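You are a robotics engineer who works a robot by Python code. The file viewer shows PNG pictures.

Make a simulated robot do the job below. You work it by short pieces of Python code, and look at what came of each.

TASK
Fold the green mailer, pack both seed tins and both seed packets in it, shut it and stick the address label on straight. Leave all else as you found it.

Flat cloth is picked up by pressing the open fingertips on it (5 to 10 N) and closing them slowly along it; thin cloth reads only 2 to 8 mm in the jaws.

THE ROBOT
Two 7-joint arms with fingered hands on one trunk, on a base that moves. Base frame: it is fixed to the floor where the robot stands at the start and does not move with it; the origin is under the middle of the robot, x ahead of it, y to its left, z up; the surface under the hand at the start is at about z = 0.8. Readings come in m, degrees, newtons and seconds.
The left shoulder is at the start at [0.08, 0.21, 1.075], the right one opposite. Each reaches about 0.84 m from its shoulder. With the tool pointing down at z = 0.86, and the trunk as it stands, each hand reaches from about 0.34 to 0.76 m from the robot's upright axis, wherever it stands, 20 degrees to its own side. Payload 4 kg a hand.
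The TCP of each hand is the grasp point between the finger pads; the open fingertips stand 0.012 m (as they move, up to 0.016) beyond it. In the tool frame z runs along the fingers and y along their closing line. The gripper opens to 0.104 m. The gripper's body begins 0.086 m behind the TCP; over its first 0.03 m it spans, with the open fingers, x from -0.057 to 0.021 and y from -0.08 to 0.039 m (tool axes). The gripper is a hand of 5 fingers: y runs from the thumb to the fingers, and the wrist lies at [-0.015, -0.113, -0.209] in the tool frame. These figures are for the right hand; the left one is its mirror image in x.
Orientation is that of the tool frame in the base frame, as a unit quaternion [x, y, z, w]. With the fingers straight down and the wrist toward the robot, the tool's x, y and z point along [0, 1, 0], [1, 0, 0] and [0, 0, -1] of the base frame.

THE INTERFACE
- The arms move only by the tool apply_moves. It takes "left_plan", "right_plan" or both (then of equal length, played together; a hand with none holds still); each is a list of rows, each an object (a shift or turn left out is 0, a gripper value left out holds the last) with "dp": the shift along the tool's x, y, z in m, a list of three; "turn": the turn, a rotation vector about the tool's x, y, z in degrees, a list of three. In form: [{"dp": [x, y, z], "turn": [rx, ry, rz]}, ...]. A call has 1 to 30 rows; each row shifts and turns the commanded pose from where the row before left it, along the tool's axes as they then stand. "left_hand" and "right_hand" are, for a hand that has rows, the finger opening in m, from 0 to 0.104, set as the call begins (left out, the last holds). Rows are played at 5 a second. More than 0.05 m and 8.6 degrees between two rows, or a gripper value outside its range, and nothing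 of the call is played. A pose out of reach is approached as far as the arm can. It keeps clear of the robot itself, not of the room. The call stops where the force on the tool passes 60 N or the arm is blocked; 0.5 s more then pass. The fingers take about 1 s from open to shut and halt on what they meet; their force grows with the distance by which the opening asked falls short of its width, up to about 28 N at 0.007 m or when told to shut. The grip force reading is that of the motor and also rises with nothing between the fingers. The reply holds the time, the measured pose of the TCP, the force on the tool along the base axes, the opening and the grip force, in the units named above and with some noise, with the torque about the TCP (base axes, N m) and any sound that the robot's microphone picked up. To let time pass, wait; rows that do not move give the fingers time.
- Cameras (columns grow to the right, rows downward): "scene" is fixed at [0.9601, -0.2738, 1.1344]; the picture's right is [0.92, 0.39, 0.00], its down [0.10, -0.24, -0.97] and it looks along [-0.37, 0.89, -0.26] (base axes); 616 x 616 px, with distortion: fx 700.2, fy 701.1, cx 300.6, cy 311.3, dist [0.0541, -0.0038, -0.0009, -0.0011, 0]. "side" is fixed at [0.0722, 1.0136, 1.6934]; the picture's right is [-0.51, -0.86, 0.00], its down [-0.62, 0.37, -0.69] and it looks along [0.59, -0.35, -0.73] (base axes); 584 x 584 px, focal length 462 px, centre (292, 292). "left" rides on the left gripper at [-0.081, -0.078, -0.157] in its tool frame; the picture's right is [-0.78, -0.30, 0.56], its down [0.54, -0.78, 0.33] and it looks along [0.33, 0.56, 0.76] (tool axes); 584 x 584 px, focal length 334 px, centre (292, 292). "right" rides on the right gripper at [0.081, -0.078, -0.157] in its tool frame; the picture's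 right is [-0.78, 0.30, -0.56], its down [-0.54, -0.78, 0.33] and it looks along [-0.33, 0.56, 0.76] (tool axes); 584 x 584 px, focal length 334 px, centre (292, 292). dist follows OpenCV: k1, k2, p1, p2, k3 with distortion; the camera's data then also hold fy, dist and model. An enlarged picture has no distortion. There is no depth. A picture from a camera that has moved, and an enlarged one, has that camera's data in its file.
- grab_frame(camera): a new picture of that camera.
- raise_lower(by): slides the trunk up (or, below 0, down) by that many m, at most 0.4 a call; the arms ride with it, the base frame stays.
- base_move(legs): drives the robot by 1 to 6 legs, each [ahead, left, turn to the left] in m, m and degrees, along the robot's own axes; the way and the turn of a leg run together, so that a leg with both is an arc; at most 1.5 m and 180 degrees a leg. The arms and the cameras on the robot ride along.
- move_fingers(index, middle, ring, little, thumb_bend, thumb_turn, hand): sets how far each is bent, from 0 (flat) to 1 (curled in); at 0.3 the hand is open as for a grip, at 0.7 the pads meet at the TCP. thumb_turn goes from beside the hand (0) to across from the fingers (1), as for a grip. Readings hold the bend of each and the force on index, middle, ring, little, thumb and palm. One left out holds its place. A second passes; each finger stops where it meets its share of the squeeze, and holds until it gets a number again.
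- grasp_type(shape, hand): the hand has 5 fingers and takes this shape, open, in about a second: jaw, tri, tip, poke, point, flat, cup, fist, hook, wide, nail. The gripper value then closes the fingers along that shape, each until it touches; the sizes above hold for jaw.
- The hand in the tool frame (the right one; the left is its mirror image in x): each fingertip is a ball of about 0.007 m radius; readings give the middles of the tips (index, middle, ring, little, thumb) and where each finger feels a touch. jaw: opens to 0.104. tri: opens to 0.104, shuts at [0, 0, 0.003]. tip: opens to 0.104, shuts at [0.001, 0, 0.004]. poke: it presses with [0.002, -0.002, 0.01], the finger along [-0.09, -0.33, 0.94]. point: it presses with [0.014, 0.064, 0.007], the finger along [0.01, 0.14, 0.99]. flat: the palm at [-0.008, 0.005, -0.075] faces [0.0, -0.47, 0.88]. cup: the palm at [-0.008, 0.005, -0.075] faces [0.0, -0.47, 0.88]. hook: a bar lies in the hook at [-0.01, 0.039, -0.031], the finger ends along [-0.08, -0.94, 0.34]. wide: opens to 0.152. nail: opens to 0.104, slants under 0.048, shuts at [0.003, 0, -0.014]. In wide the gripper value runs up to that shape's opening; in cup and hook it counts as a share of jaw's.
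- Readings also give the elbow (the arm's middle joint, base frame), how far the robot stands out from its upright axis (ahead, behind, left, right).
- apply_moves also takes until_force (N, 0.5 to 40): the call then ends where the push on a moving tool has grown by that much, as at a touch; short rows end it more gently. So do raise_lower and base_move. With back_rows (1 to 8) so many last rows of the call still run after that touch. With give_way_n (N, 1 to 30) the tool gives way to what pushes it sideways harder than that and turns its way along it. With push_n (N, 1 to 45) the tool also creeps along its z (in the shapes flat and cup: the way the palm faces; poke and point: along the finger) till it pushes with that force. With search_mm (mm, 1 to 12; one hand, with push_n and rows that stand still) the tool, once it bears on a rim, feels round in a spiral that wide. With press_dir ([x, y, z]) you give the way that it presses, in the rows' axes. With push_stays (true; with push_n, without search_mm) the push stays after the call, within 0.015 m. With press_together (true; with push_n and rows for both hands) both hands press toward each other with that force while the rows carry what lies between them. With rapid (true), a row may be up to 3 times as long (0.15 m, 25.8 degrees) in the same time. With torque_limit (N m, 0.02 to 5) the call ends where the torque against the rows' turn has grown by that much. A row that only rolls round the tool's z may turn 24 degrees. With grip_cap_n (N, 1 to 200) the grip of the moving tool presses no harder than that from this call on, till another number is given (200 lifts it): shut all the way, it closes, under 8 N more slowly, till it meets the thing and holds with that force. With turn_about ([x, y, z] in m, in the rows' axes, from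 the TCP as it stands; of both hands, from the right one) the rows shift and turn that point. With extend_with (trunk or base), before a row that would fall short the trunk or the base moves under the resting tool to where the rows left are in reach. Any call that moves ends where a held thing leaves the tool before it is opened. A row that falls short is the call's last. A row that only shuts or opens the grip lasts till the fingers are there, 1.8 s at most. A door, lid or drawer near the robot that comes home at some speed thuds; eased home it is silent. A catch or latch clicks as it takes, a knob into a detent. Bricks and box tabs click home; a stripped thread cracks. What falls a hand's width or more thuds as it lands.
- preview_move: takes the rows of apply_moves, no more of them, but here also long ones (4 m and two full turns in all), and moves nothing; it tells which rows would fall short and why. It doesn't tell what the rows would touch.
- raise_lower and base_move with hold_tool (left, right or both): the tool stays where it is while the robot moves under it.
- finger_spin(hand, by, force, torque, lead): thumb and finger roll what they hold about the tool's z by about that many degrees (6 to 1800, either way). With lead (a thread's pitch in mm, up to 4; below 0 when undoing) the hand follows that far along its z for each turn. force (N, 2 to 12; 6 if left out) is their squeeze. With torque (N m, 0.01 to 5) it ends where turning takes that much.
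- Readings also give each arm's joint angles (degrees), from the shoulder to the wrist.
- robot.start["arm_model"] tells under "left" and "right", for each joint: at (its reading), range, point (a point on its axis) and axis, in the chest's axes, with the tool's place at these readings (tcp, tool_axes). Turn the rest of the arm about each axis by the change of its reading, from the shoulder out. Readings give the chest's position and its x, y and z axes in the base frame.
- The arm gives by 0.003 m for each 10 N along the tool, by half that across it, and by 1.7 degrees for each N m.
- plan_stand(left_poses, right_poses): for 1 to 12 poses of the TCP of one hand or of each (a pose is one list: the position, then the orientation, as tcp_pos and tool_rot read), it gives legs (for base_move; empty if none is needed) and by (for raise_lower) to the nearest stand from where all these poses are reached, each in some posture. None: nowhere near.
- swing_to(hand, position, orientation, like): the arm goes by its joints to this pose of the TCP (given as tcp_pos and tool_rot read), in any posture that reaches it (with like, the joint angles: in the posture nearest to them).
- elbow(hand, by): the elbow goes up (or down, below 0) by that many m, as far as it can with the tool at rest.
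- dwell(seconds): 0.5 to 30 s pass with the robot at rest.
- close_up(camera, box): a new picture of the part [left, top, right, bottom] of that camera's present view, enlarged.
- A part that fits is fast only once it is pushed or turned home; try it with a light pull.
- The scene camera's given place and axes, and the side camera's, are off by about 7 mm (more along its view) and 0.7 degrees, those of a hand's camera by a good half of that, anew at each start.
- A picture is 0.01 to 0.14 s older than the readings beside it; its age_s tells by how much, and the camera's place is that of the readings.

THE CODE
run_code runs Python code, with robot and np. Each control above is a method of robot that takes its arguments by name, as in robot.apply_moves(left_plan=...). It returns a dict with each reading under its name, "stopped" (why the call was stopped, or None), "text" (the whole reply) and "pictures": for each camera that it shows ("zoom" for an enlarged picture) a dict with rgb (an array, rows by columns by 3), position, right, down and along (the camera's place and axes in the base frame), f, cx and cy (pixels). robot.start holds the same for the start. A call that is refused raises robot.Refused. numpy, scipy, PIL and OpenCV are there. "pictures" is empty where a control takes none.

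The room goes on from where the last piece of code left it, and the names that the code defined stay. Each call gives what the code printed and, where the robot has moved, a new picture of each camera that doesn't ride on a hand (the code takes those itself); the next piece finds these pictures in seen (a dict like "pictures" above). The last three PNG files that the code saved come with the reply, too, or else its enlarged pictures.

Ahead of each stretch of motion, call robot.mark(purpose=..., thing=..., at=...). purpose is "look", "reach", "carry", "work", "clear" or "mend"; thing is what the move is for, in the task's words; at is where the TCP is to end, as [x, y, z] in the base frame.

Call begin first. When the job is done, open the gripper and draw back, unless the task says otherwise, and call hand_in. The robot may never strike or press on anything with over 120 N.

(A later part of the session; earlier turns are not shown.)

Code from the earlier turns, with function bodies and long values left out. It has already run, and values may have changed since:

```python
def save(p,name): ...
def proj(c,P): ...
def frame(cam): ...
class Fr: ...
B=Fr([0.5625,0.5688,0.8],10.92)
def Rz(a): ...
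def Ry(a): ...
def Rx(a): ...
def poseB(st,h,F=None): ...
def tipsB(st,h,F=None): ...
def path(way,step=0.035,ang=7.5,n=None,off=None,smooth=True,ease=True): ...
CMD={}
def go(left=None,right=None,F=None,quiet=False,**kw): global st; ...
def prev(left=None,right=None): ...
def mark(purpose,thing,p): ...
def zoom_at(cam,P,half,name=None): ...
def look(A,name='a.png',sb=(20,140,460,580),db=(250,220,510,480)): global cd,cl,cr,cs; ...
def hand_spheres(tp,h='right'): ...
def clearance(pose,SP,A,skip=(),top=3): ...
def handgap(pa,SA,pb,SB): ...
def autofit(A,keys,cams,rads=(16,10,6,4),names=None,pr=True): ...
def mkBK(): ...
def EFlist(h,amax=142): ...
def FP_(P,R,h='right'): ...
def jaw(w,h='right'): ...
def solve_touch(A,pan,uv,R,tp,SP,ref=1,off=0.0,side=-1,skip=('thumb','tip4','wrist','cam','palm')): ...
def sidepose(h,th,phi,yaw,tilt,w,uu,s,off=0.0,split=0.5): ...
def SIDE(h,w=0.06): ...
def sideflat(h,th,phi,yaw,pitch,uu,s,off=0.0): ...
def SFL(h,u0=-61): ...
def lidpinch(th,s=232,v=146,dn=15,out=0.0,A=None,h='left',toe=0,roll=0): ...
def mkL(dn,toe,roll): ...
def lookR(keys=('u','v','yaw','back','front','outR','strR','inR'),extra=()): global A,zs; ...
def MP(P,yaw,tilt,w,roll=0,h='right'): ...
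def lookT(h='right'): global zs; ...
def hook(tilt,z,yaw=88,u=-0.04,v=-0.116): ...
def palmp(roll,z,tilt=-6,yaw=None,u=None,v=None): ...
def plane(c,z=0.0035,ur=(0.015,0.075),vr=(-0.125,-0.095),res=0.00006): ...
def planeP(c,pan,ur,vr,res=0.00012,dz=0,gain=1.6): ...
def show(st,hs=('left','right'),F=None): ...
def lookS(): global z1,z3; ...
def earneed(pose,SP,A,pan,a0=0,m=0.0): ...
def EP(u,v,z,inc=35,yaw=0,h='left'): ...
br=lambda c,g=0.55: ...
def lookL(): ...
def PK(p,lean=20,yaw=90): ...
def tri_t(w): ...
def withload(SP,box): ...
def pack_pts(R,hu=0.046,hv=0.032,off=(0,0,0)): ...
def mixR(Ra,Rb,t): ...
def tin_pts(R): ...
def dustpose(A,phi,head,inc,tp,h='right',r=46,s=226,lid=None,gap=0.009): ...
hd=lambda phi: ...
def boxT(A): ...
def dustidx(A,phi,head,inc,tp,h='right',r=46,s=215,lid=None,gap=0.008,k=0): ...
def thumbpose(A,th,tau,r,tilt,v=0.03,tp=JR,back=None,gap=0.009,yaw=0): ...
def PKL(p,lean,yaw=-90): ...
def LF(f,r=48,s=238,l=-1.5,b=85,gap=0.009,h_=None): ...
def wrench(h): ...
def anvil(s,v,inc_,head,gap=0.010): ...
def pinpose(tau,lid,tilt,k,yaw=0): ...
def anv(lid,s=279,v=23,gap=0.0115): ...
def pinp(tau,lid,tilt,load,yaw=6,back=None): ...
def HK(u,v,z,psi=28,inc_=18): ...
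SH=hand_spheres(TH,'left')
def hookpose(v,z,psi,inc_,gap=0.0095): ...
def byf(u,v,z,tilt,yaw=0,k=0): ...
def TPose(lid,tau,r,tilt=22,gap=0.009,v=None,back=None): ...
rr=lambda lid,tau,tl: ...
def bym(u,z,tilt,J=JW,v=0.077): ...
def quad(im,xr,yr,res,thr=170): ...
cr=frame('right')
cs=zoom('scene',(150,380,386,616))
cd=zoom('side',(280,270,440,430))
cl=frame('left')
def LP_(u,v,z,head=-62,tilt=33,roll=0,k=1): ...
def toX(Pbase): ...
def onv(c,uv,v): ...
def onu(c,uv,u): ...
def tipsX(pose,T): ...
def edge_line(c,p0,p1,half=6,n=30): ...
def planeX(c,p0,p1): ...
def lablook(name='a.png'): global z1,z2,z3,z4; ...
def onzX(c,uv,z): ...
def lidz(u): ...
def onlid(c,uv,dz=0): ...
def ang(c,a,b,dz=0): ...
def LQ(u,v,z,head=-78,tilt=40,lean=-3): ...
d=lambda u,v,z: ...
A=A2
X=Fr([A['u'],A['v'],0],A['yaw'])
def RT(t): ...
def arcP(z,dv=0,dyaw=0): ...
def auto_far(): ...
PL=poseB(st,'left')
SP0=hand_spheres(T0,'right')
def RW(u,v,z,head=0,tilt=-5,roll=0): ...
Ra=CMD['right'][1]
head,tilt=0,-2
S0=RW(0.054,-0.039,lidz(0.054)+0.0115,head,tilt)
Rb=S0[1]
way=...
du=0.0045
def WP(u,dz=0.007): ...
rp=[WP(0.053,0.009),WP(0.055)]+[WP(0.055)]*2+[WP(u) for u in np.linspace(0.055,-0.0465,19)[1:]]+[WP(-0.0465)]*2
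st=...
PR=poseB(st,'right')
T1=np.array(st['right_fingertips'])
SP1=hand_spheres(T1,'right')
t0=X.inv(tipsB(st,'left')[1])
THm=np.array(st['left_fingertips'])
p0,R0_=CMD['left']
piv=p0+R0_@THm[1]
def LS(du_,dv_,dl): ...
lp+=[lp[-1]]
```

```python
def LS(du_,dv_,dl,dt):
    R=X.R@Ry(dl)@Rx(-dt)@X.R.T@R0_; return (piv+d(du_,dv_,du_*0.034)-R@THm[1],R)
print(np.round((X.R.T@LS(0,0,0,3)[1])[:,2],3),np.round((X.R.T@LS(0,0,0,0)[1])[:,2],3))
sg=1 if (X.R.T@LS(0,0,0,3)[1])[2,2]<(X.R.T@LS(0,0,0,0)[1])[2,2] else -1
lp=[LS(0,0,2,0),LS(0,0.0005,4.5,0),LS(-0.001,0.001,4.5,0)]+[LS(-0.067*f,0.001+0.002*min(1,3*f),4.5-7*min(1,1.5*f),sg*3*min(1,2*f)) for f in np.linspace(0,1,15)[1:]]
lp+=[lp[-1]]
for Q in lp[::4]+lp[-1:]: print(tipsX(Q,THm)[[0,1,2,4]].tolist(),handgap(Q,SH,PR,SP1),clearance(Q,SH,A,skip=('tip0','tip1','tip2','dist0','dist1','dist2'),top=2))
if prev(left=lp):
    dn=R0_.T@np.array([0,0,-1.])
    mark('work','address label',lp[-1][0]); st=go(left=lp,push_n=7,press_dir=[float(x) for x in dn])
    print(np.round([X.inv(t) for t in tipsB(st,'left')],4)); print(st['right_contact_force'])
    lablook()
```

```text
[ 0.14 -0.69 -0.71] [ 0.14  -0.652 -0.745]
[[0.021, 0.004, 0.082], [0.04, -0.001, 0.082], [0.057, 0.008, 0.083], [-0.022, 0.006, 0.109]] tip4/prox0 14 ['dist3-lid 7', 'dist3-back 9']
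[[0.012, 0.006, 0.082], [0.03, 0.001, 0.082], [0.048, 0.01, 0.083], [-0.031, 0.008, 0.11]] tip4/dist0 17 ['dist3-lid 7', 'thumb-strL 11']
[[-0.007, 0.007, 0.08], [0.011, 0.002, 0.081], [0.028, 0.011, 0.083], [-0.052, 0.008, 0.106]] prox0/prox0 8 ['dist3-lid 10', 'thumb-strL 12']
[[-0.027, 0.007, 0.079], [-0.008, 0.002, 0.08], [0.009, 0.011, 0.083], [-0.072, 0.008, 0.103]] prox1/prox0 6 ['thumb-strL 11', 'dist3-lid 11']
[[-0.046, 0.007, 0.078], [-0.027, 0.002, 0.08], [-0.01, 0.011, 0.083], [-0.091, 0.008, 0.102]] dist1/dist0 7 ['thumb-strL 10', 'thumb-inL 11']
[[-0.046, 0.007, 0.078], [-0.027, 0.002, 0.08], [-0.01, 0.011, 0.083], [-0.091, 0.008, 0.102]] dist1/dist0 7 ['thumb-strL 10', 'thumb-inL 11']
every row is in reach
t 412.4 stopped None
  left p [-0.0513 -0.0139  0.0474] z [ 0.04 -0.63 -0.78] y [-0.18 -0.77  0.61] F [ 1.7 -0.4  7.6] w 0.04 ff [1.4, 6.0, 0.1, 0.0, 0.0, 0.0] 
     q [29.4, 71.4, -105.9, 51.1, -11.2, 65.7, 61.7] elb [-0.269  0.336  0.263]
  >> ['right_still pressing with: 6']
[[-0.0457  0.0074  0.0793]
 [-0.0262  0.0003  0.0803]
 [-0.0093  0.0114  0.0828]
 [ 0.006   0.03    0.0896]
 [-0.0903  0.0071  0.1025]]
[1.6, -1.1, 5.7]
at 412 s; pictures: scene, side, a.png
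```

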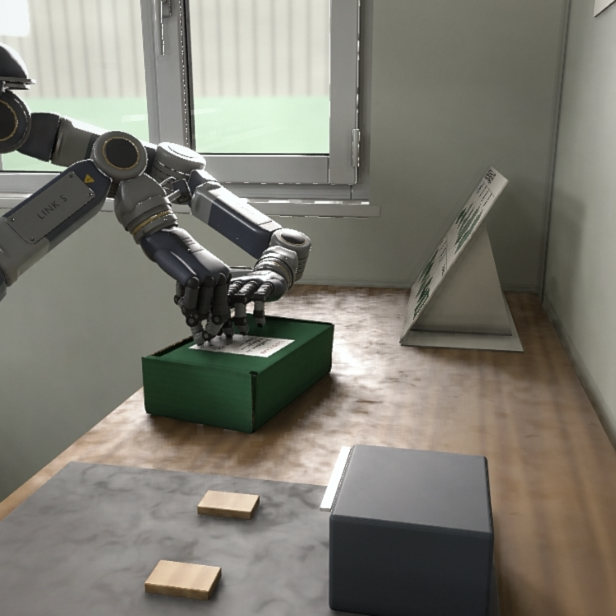

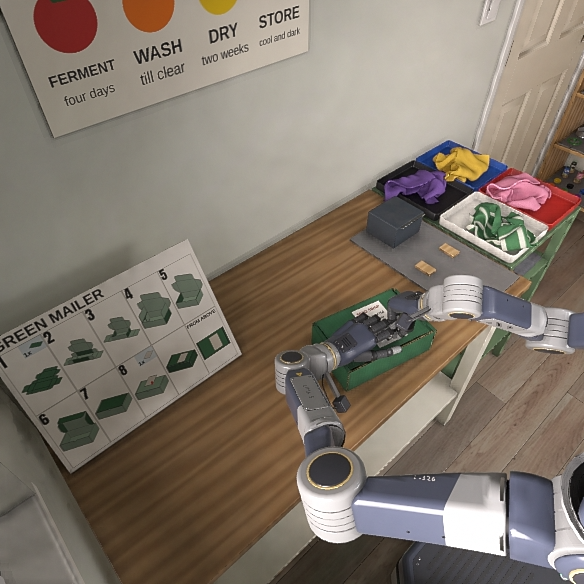

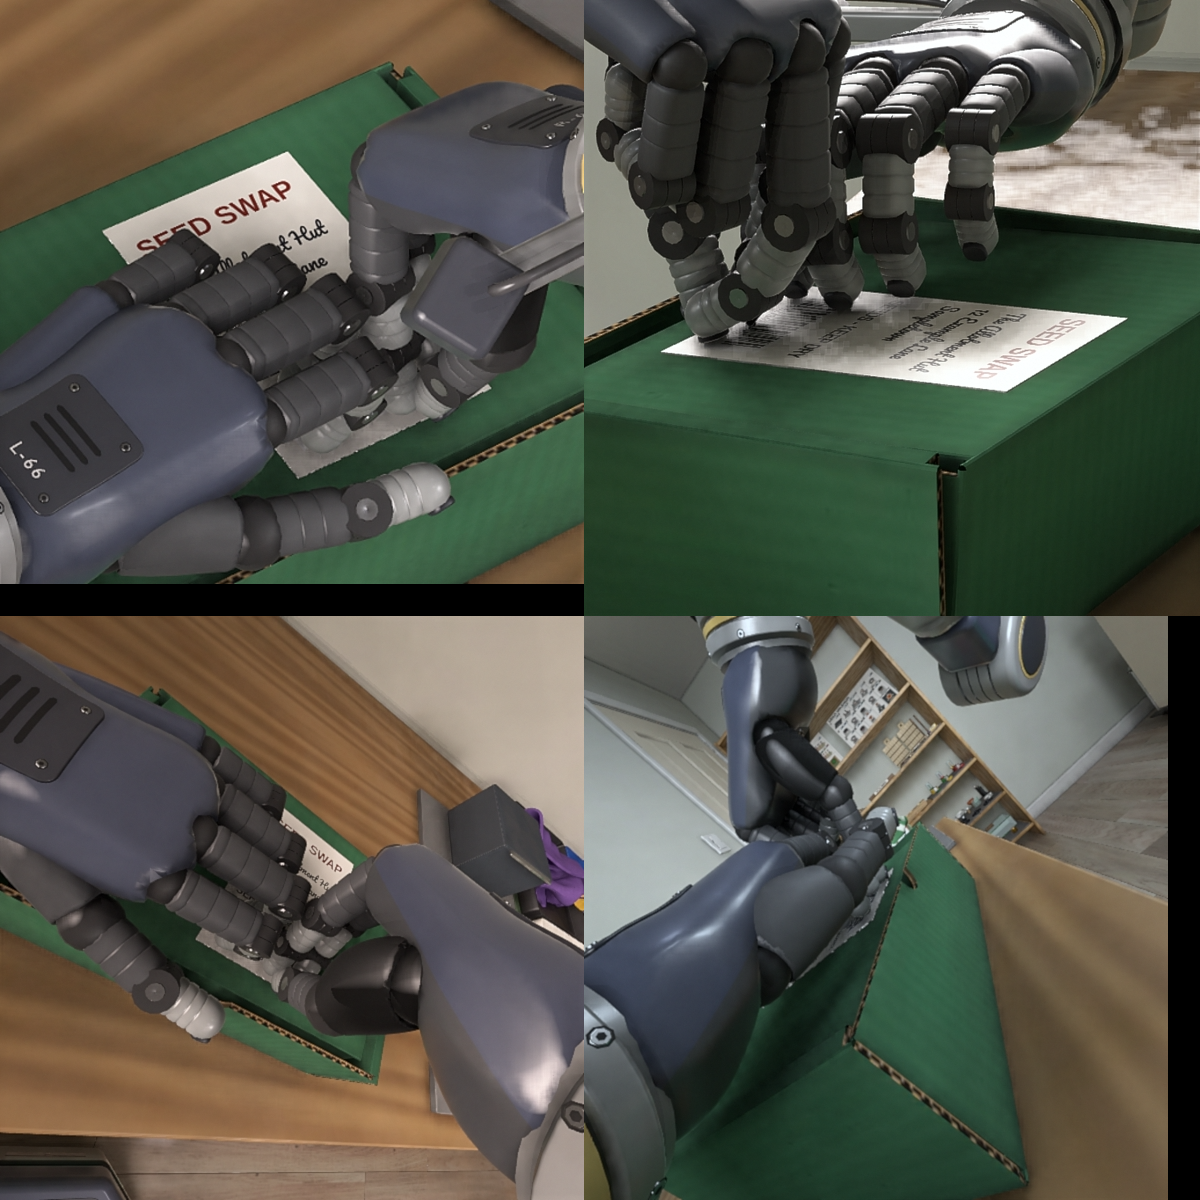

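```python
CMD['right']=poseB(st,'right'); CMD['left']=poseB(st,'left')
pl,Rl=CMD['left']; pr,Rr=CMD['right']
l1=[(pl+d(0,0.002,0.010),Rl),(pl+d(-0.002,0.014,0.028),Rl),(pl+d(-0.006,0.036,0.048),Rl)]
r1=[(pr+d(0,-0.002,0.010),Rr),(pr+d(-0.002,-0.014,0.028),Rr),(pr+d(-0.006,-0.036,0.048),Rr)]
Lend=(pl+d(-0.050,0.185,0.135),Rz(25)@Rl); Rend=(pr+d(-0.035,-0.140,0.125),Rz(10)@X.R@Ry(-14)@X.R.T@Rr)
l2=path([l1[-1],Lend],n=7); r2=path([r1[-1],Rend],n=7)
print(np.round(Lend[0],3),np.round(Rend[0],3))
for Q,P in zip(l1+l2,r1+r2): print(handgap(Q,SH,P,SP1),clearance(Q,SH,A,top=1),clearance(P,SP1,A,top=1))
if prev(left=l1+l2,right=r1+r2):
    mark('clear','green mailer',Rend[0])
    st=go(left=l1,right=r1)
    mid=(frame('right'),frame('left'))
    st=go(left=l2,right=r2,left_hand=0.09,right_hand=0.09,grip_cap_n=200)
    look(None,'a.png',sb=(120,240,360,480),db=(295,270,445,420))
```

```text
[-0.059  0.178  0.182] [-0.142 -0.195  0.207]
dist1/dist0 10 ['tip1-lid 12'] ['tip0-lid 11']
prox1/prox0 33 ['tip1-lid 30'] ['tip0-lid 30']
prox1/prox0 77 ['tip1-lid 50'] ['tip0-lid 50']
prox1/prox0 102 ['tip0-front 58'] ['tip1-strR 56']
tip4/cam 141 ['tip0-front 71'] ['tip1-strR 64']
tip4/cam 166 ['tip0-strL 82'] ['tip0-strR 77']
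tip4/cam 196 ['tip0-strL 97'] ['tip0-strR 90']
tip4/cam 230 ['tip0-strL 116'] ['tip0-strR 106']
tip4/cam 266 ['tip0-strL 138'] ['tip0-strR 122']
tip4/cam 284 ['tip0-strL 149'] ['tip0-strR 130']
every row is in reach
t 414.0 stopped None
  left p [-0.0499  0.0231  0.0919] z [ 0.03 -0.62 -0.78] y [-0.18 -0.77  0.61] F [-0.5 -0.6  0. ] w 0.04 ff [0.0, 0.0, 0.0, 0.0, 0.1, 0.0] 
     q [35.2, 77.3, -105.4, 56.1, -11.4, 68.4, 65.8] elb [-0.277  0.366  0.292]
  right p [-0.0919 -0.0992  0.1283] z [-0.04  0.01 -1.  ] y [ 0.97 -0.23 -0.04] F [-0.1  0.1 -0.5] w 0.0 ff [0.1, 0.0, 0.1, 0.1, 0.1, 0.1] 
     q [9.9, 47.3, -47.7, 104.0, 8.8, -113.6, 53.2] elb [-0.3   -0.29   0.139]
t 416.0 stopped None
  left p [-0.0592  0.1776  0.1777] z [ 0.3  -0.55 -0.78] y [ 0.16 -0.78  0.61] F [-1.3 -0.4  0.6] w 0.0345 ff [0.1, 0.1, 0.1, 0.0, 0.0, 0.0] 
     q [67.2, 88.5, -104.1, 79.5, -7.3, 55.9, 73.8] elb [-0.41   0.461  0.35 ]
  right p [-0.1418 -0.1931  0.2041] z [ 0.21 -0.01 -0.98] y [ 0.98 -0.05  0.21] F [ 0.1 -0.1 -0.9] w 0.0906 ff [0.0, 0.1, 0.0, 0.1, 0.0, 0.0] 
     q [31.7, 45.5, -46.3, 131.4, 16.2, -114.8, 35.8] elb [-0.338 -0.36   0.134]
at 416 s; pictures: scene, side, a.png
```

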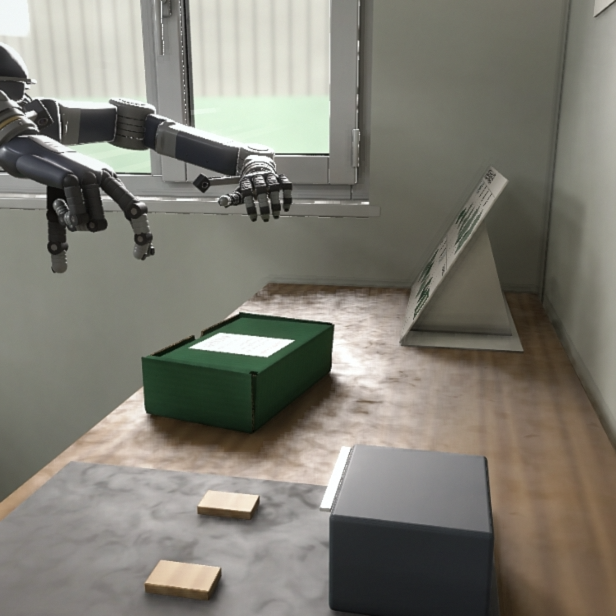

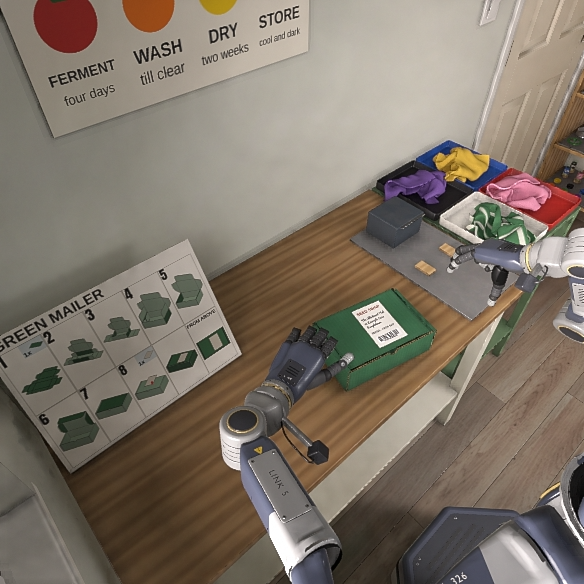

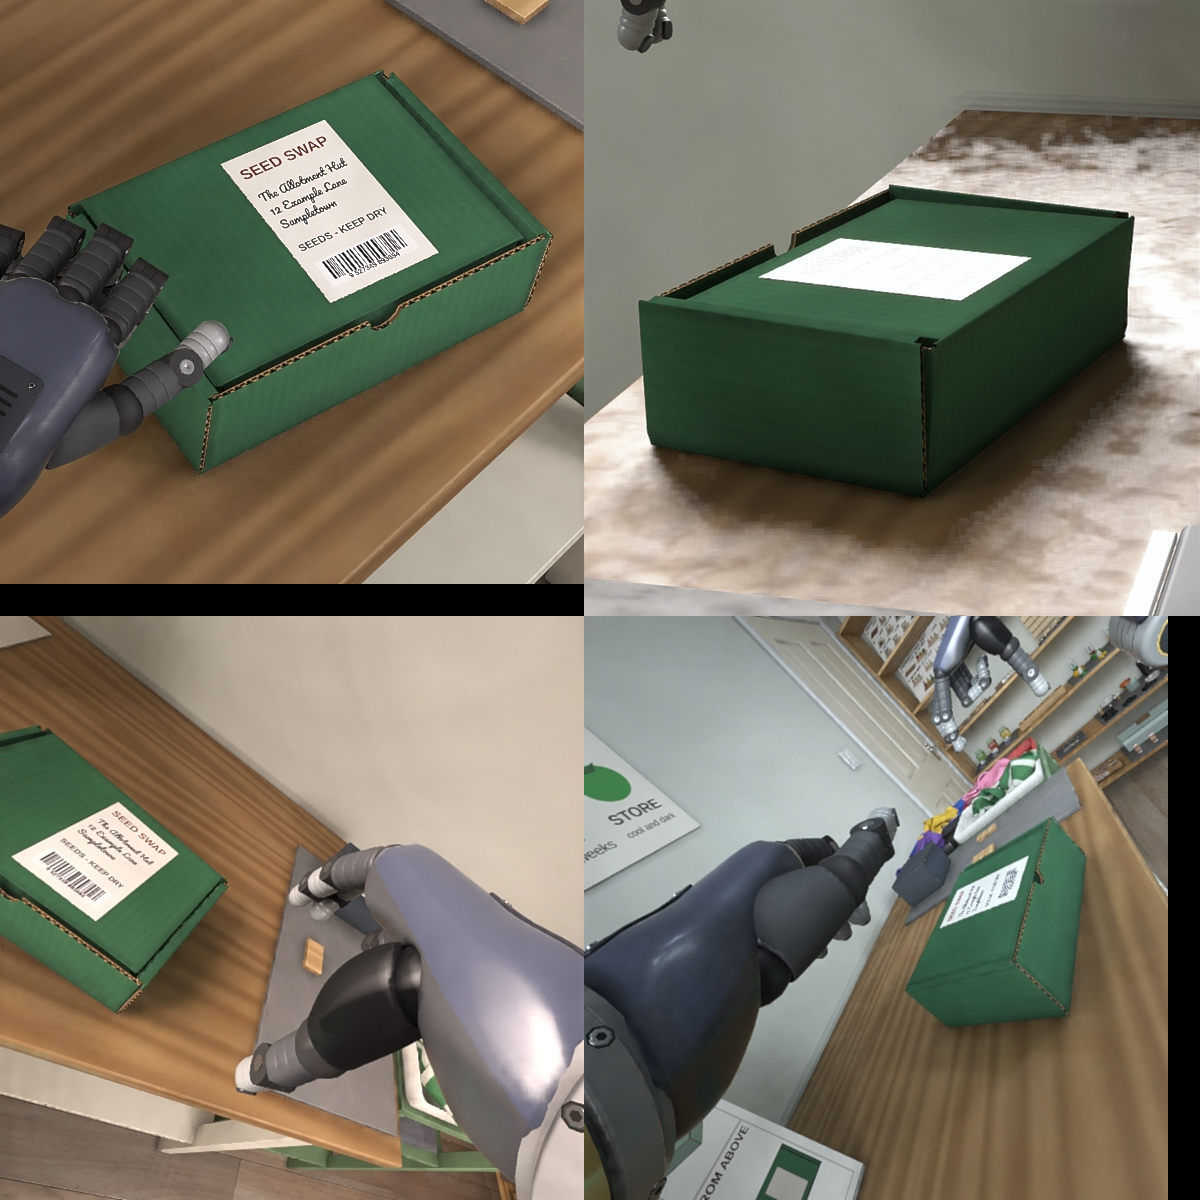

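```python
mark('clear','green mailer',CMD['left'][0])
st=robot.grasp_type(shape='jaw',hand='left')
st=robot.dwell(seconds=3)
print('\n'.join(l for l in st['text'].split('\n') if any(k in l for k in ('width','sound','finger forces','mean'))))
look(None,'b.png',sb=(120,240,360,480),db=(295,270,445,420))
A=autofit(dict(A),['u','v','yaw','back','front'],[cs,cd,cr,cl],(8,5,3),names=['base','front','back','outL','outR','strL','strR'])
X=Fr([A['u'],A['v'],0],A['yaw'])
Pc=X([0.005,-0.02,0.073])
z1=zoom_at('scene',Pc,70); z2=zoom_at('side',Pc,42); z3=zoom_at('right',Pc,110)
def pe(c,a,b):
    f=lambda q: proj(c,B(X([q[0],q[1],lidz(q[0])])))
    return ang(c,f(a),f(b))
for nm,c in (('scene',z1),('side',z2),('right',z3)):
    print(nm,'far',pe(c,(0.0615,-0.055),(0.0622,0.014)),'near',pe(c,(-0.052,-0.054),(-0.051,0.015)))
    print(nm,'right',pe(c,(-0.05,-0.057),(0.06,-0.0585)),'left',pe(c,(-0.05,0.0185),(0.06,0.0175)))
    print(nm,'hinge',pe(c,(0.0795,-0.09),(0.0795,0.03)))
e=zoom_at('scene',X([0.005,-0.05,0.073]),48)
W=np.zeros((616+584,584+616,3),np.uint8); W[:584,:584]=z2['rgb']; W[:616,584:]=e['rgb']; W[616:,:584]=z3['rgb']; W[616:,584:1168]=zoom_at('left',Pc,75)['rgb']; save(W,'a.png')
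print('box corners u',[round(float(X([a,b,0])[0]),3) for a in (-0.073,0.08) for b in (-0.118,0.118)])
```

```text
left_mean force: [-0.06, 0.04, -0.12]
left_width: 0.0978
left_finger forces: [0.0, 0.1, 0.0, 0.0, 0.1, 0.0]
right_mean force: [-0.05, -0.11, 0.1]
right_width: 0.0906
right_finger forces: [0.1, 0.0, 0.0, 0.0, 0.1, 0.0]
fit u=-0.0241(0.3) v=-0.0450(0.2) yaw=-12.6(0.2) back=83.5(0.3) front=91.7(0.6) n 380 med 0.87
scene far (89.02, array([ 0.0628, -0.0199,  0.0746]), 0.15) near (88.86, array([-0.0514, -0.0164,  0.0707]), 0.15)
scene right (-1.37, array([ 0.005 , -0.0563,  0.0726]), 0.23) left (-1.39, array([0.006 , 0.0199, 0.0727]), 0.16)
scene hinge (89.95, array([ 0.0808, -0.0339,  0.0752]), 0.73)
side far (-90.86, array([ 0.0632, -0.0148,  0.0746]), 0.11) near (-90.93, array([-0.0508, -0.0146,  0.0707]), 0.24)
side right (179.15, array([-0.009 , -0.0567,  0.0721]), 0.11) left (179.16, array([0.0027, 0.0193, 0.0725]), 0.18)
side hinge (-90.2, array([ 0.0796, -0.0287,  0.0752]), 0.16)
right far (-90.83, array([ 0.0611, -0.0206,  0.0745]), 0.14) near (-90.89, array([-0.052 , -0.0231,  0.0707]), 0.19)
right right (-0.5, array([-0.0011, -0.0557,  0.0724]), 0.02) left (0.13, array([0.0081, 0.0198, 0.0727]), 0.48)
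right hinge (-90.1, array([ 0.077 , -0.0379,  0.0751]), 0.03)
box corners u [-0.121, -0.07, 0.028, 0.08]
at 426 s; pictures: scene, side, b.png, a.png
```

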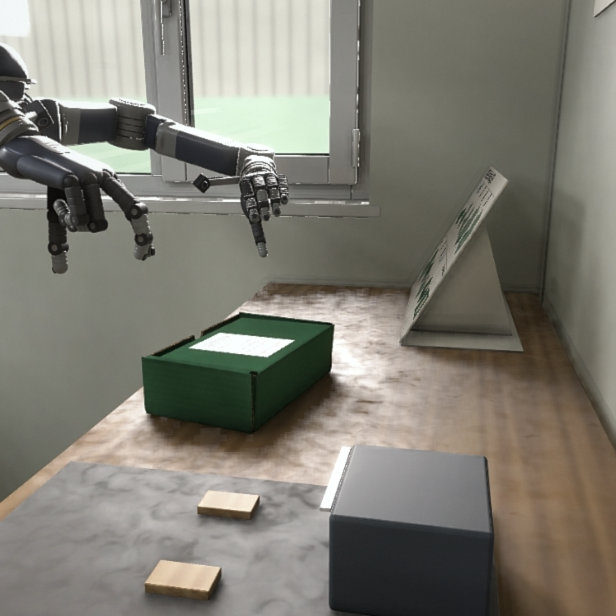

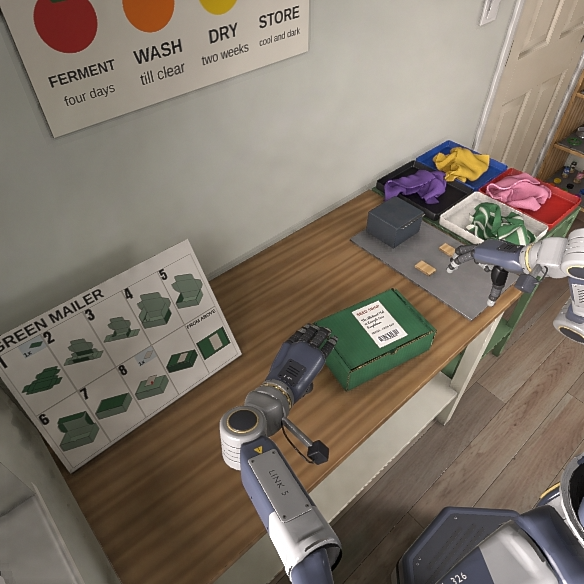

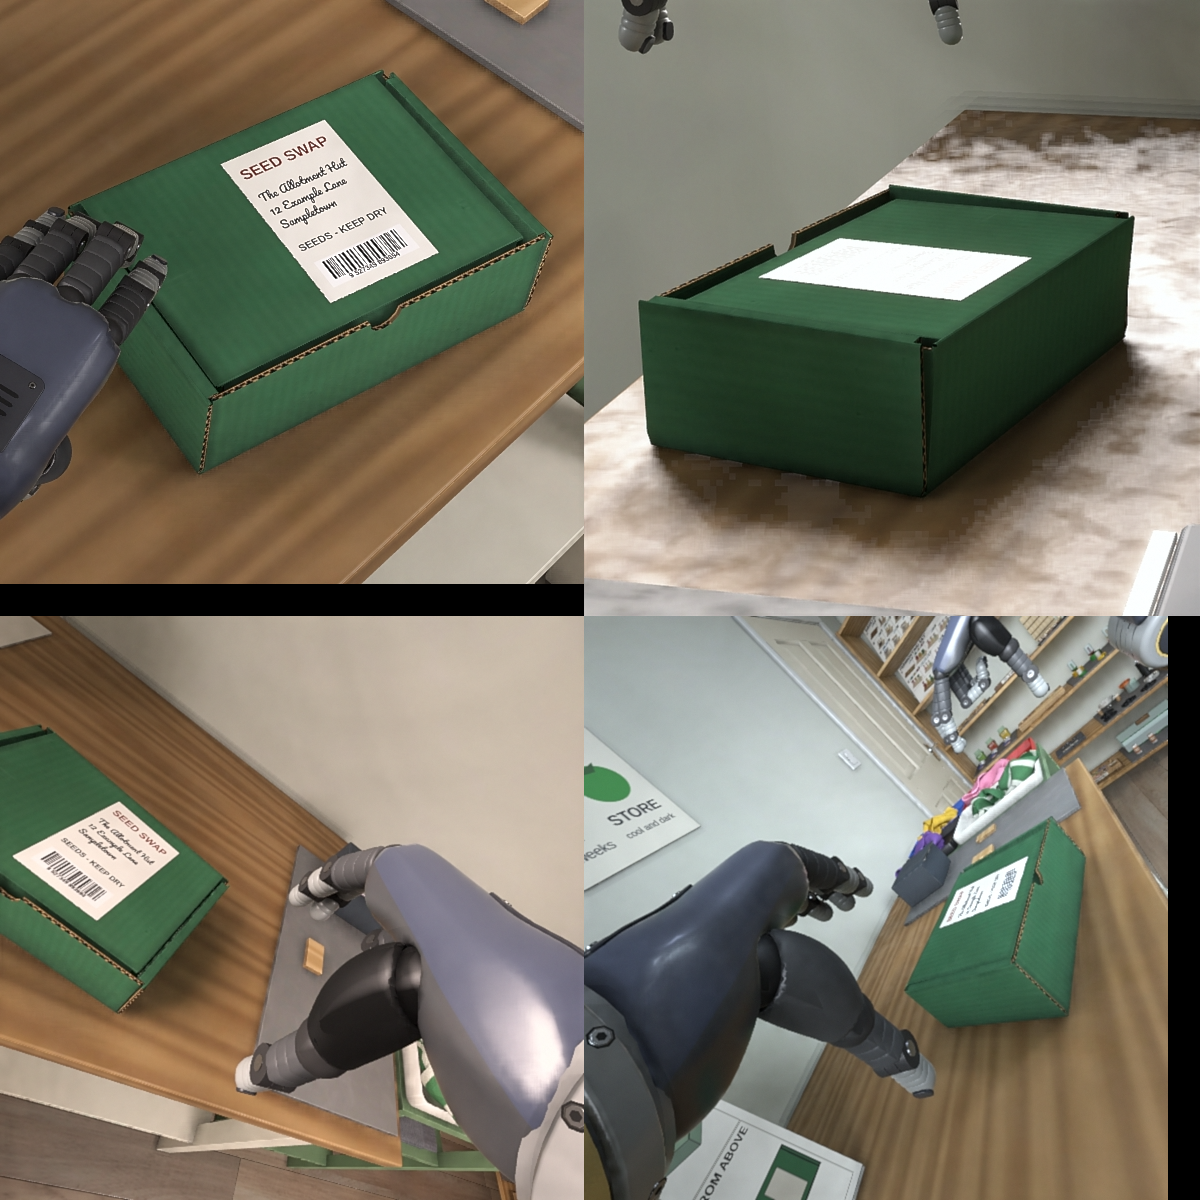

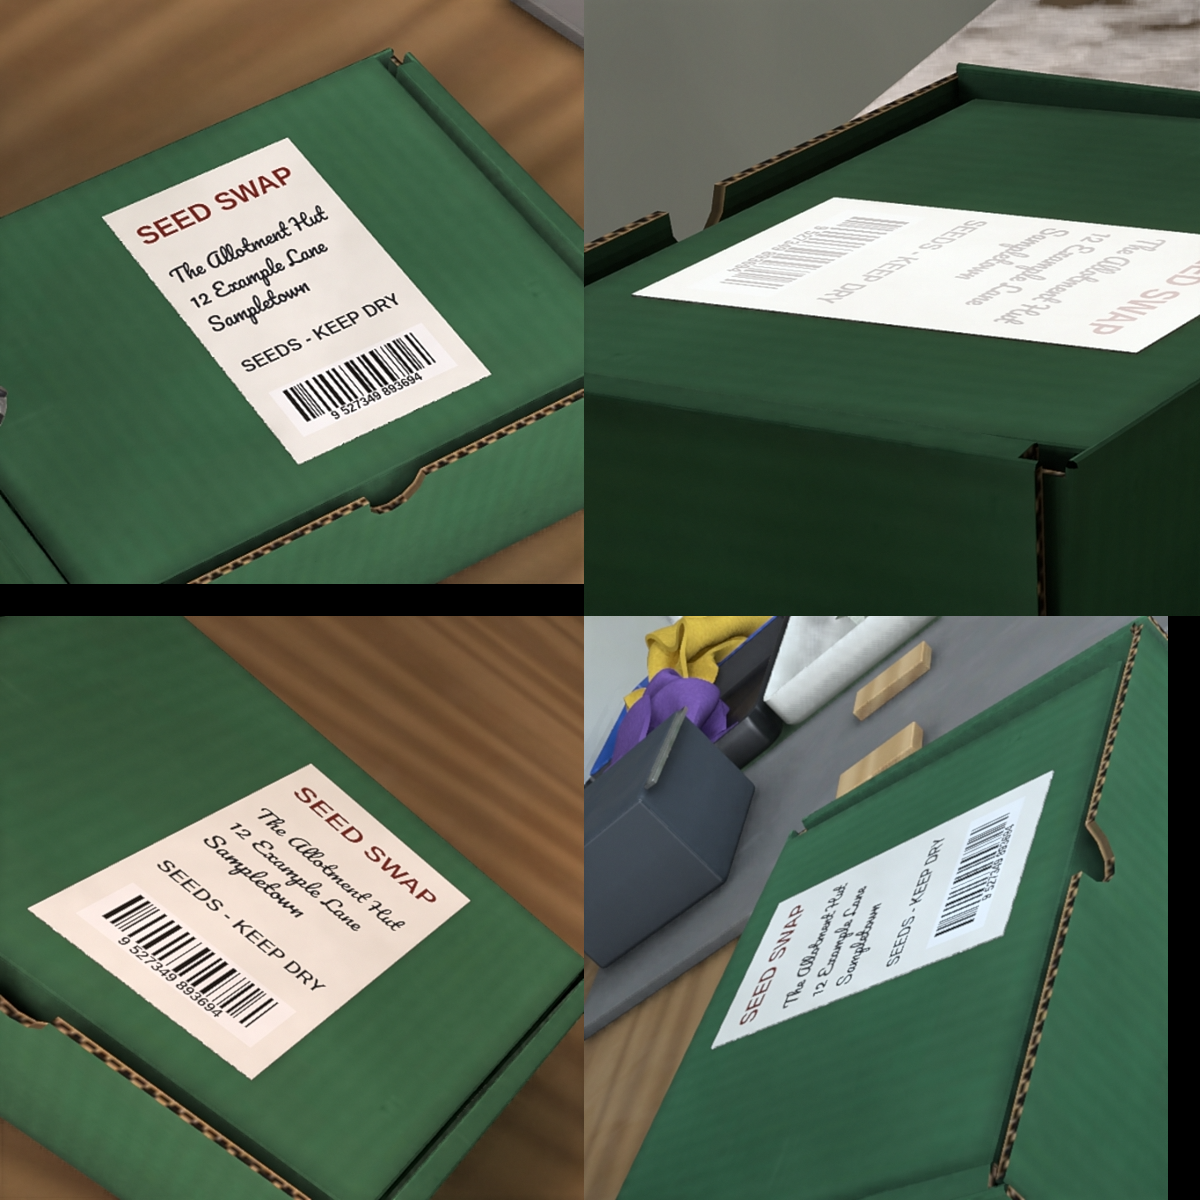

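Request:
hand_in()

```text
Handed in.
```

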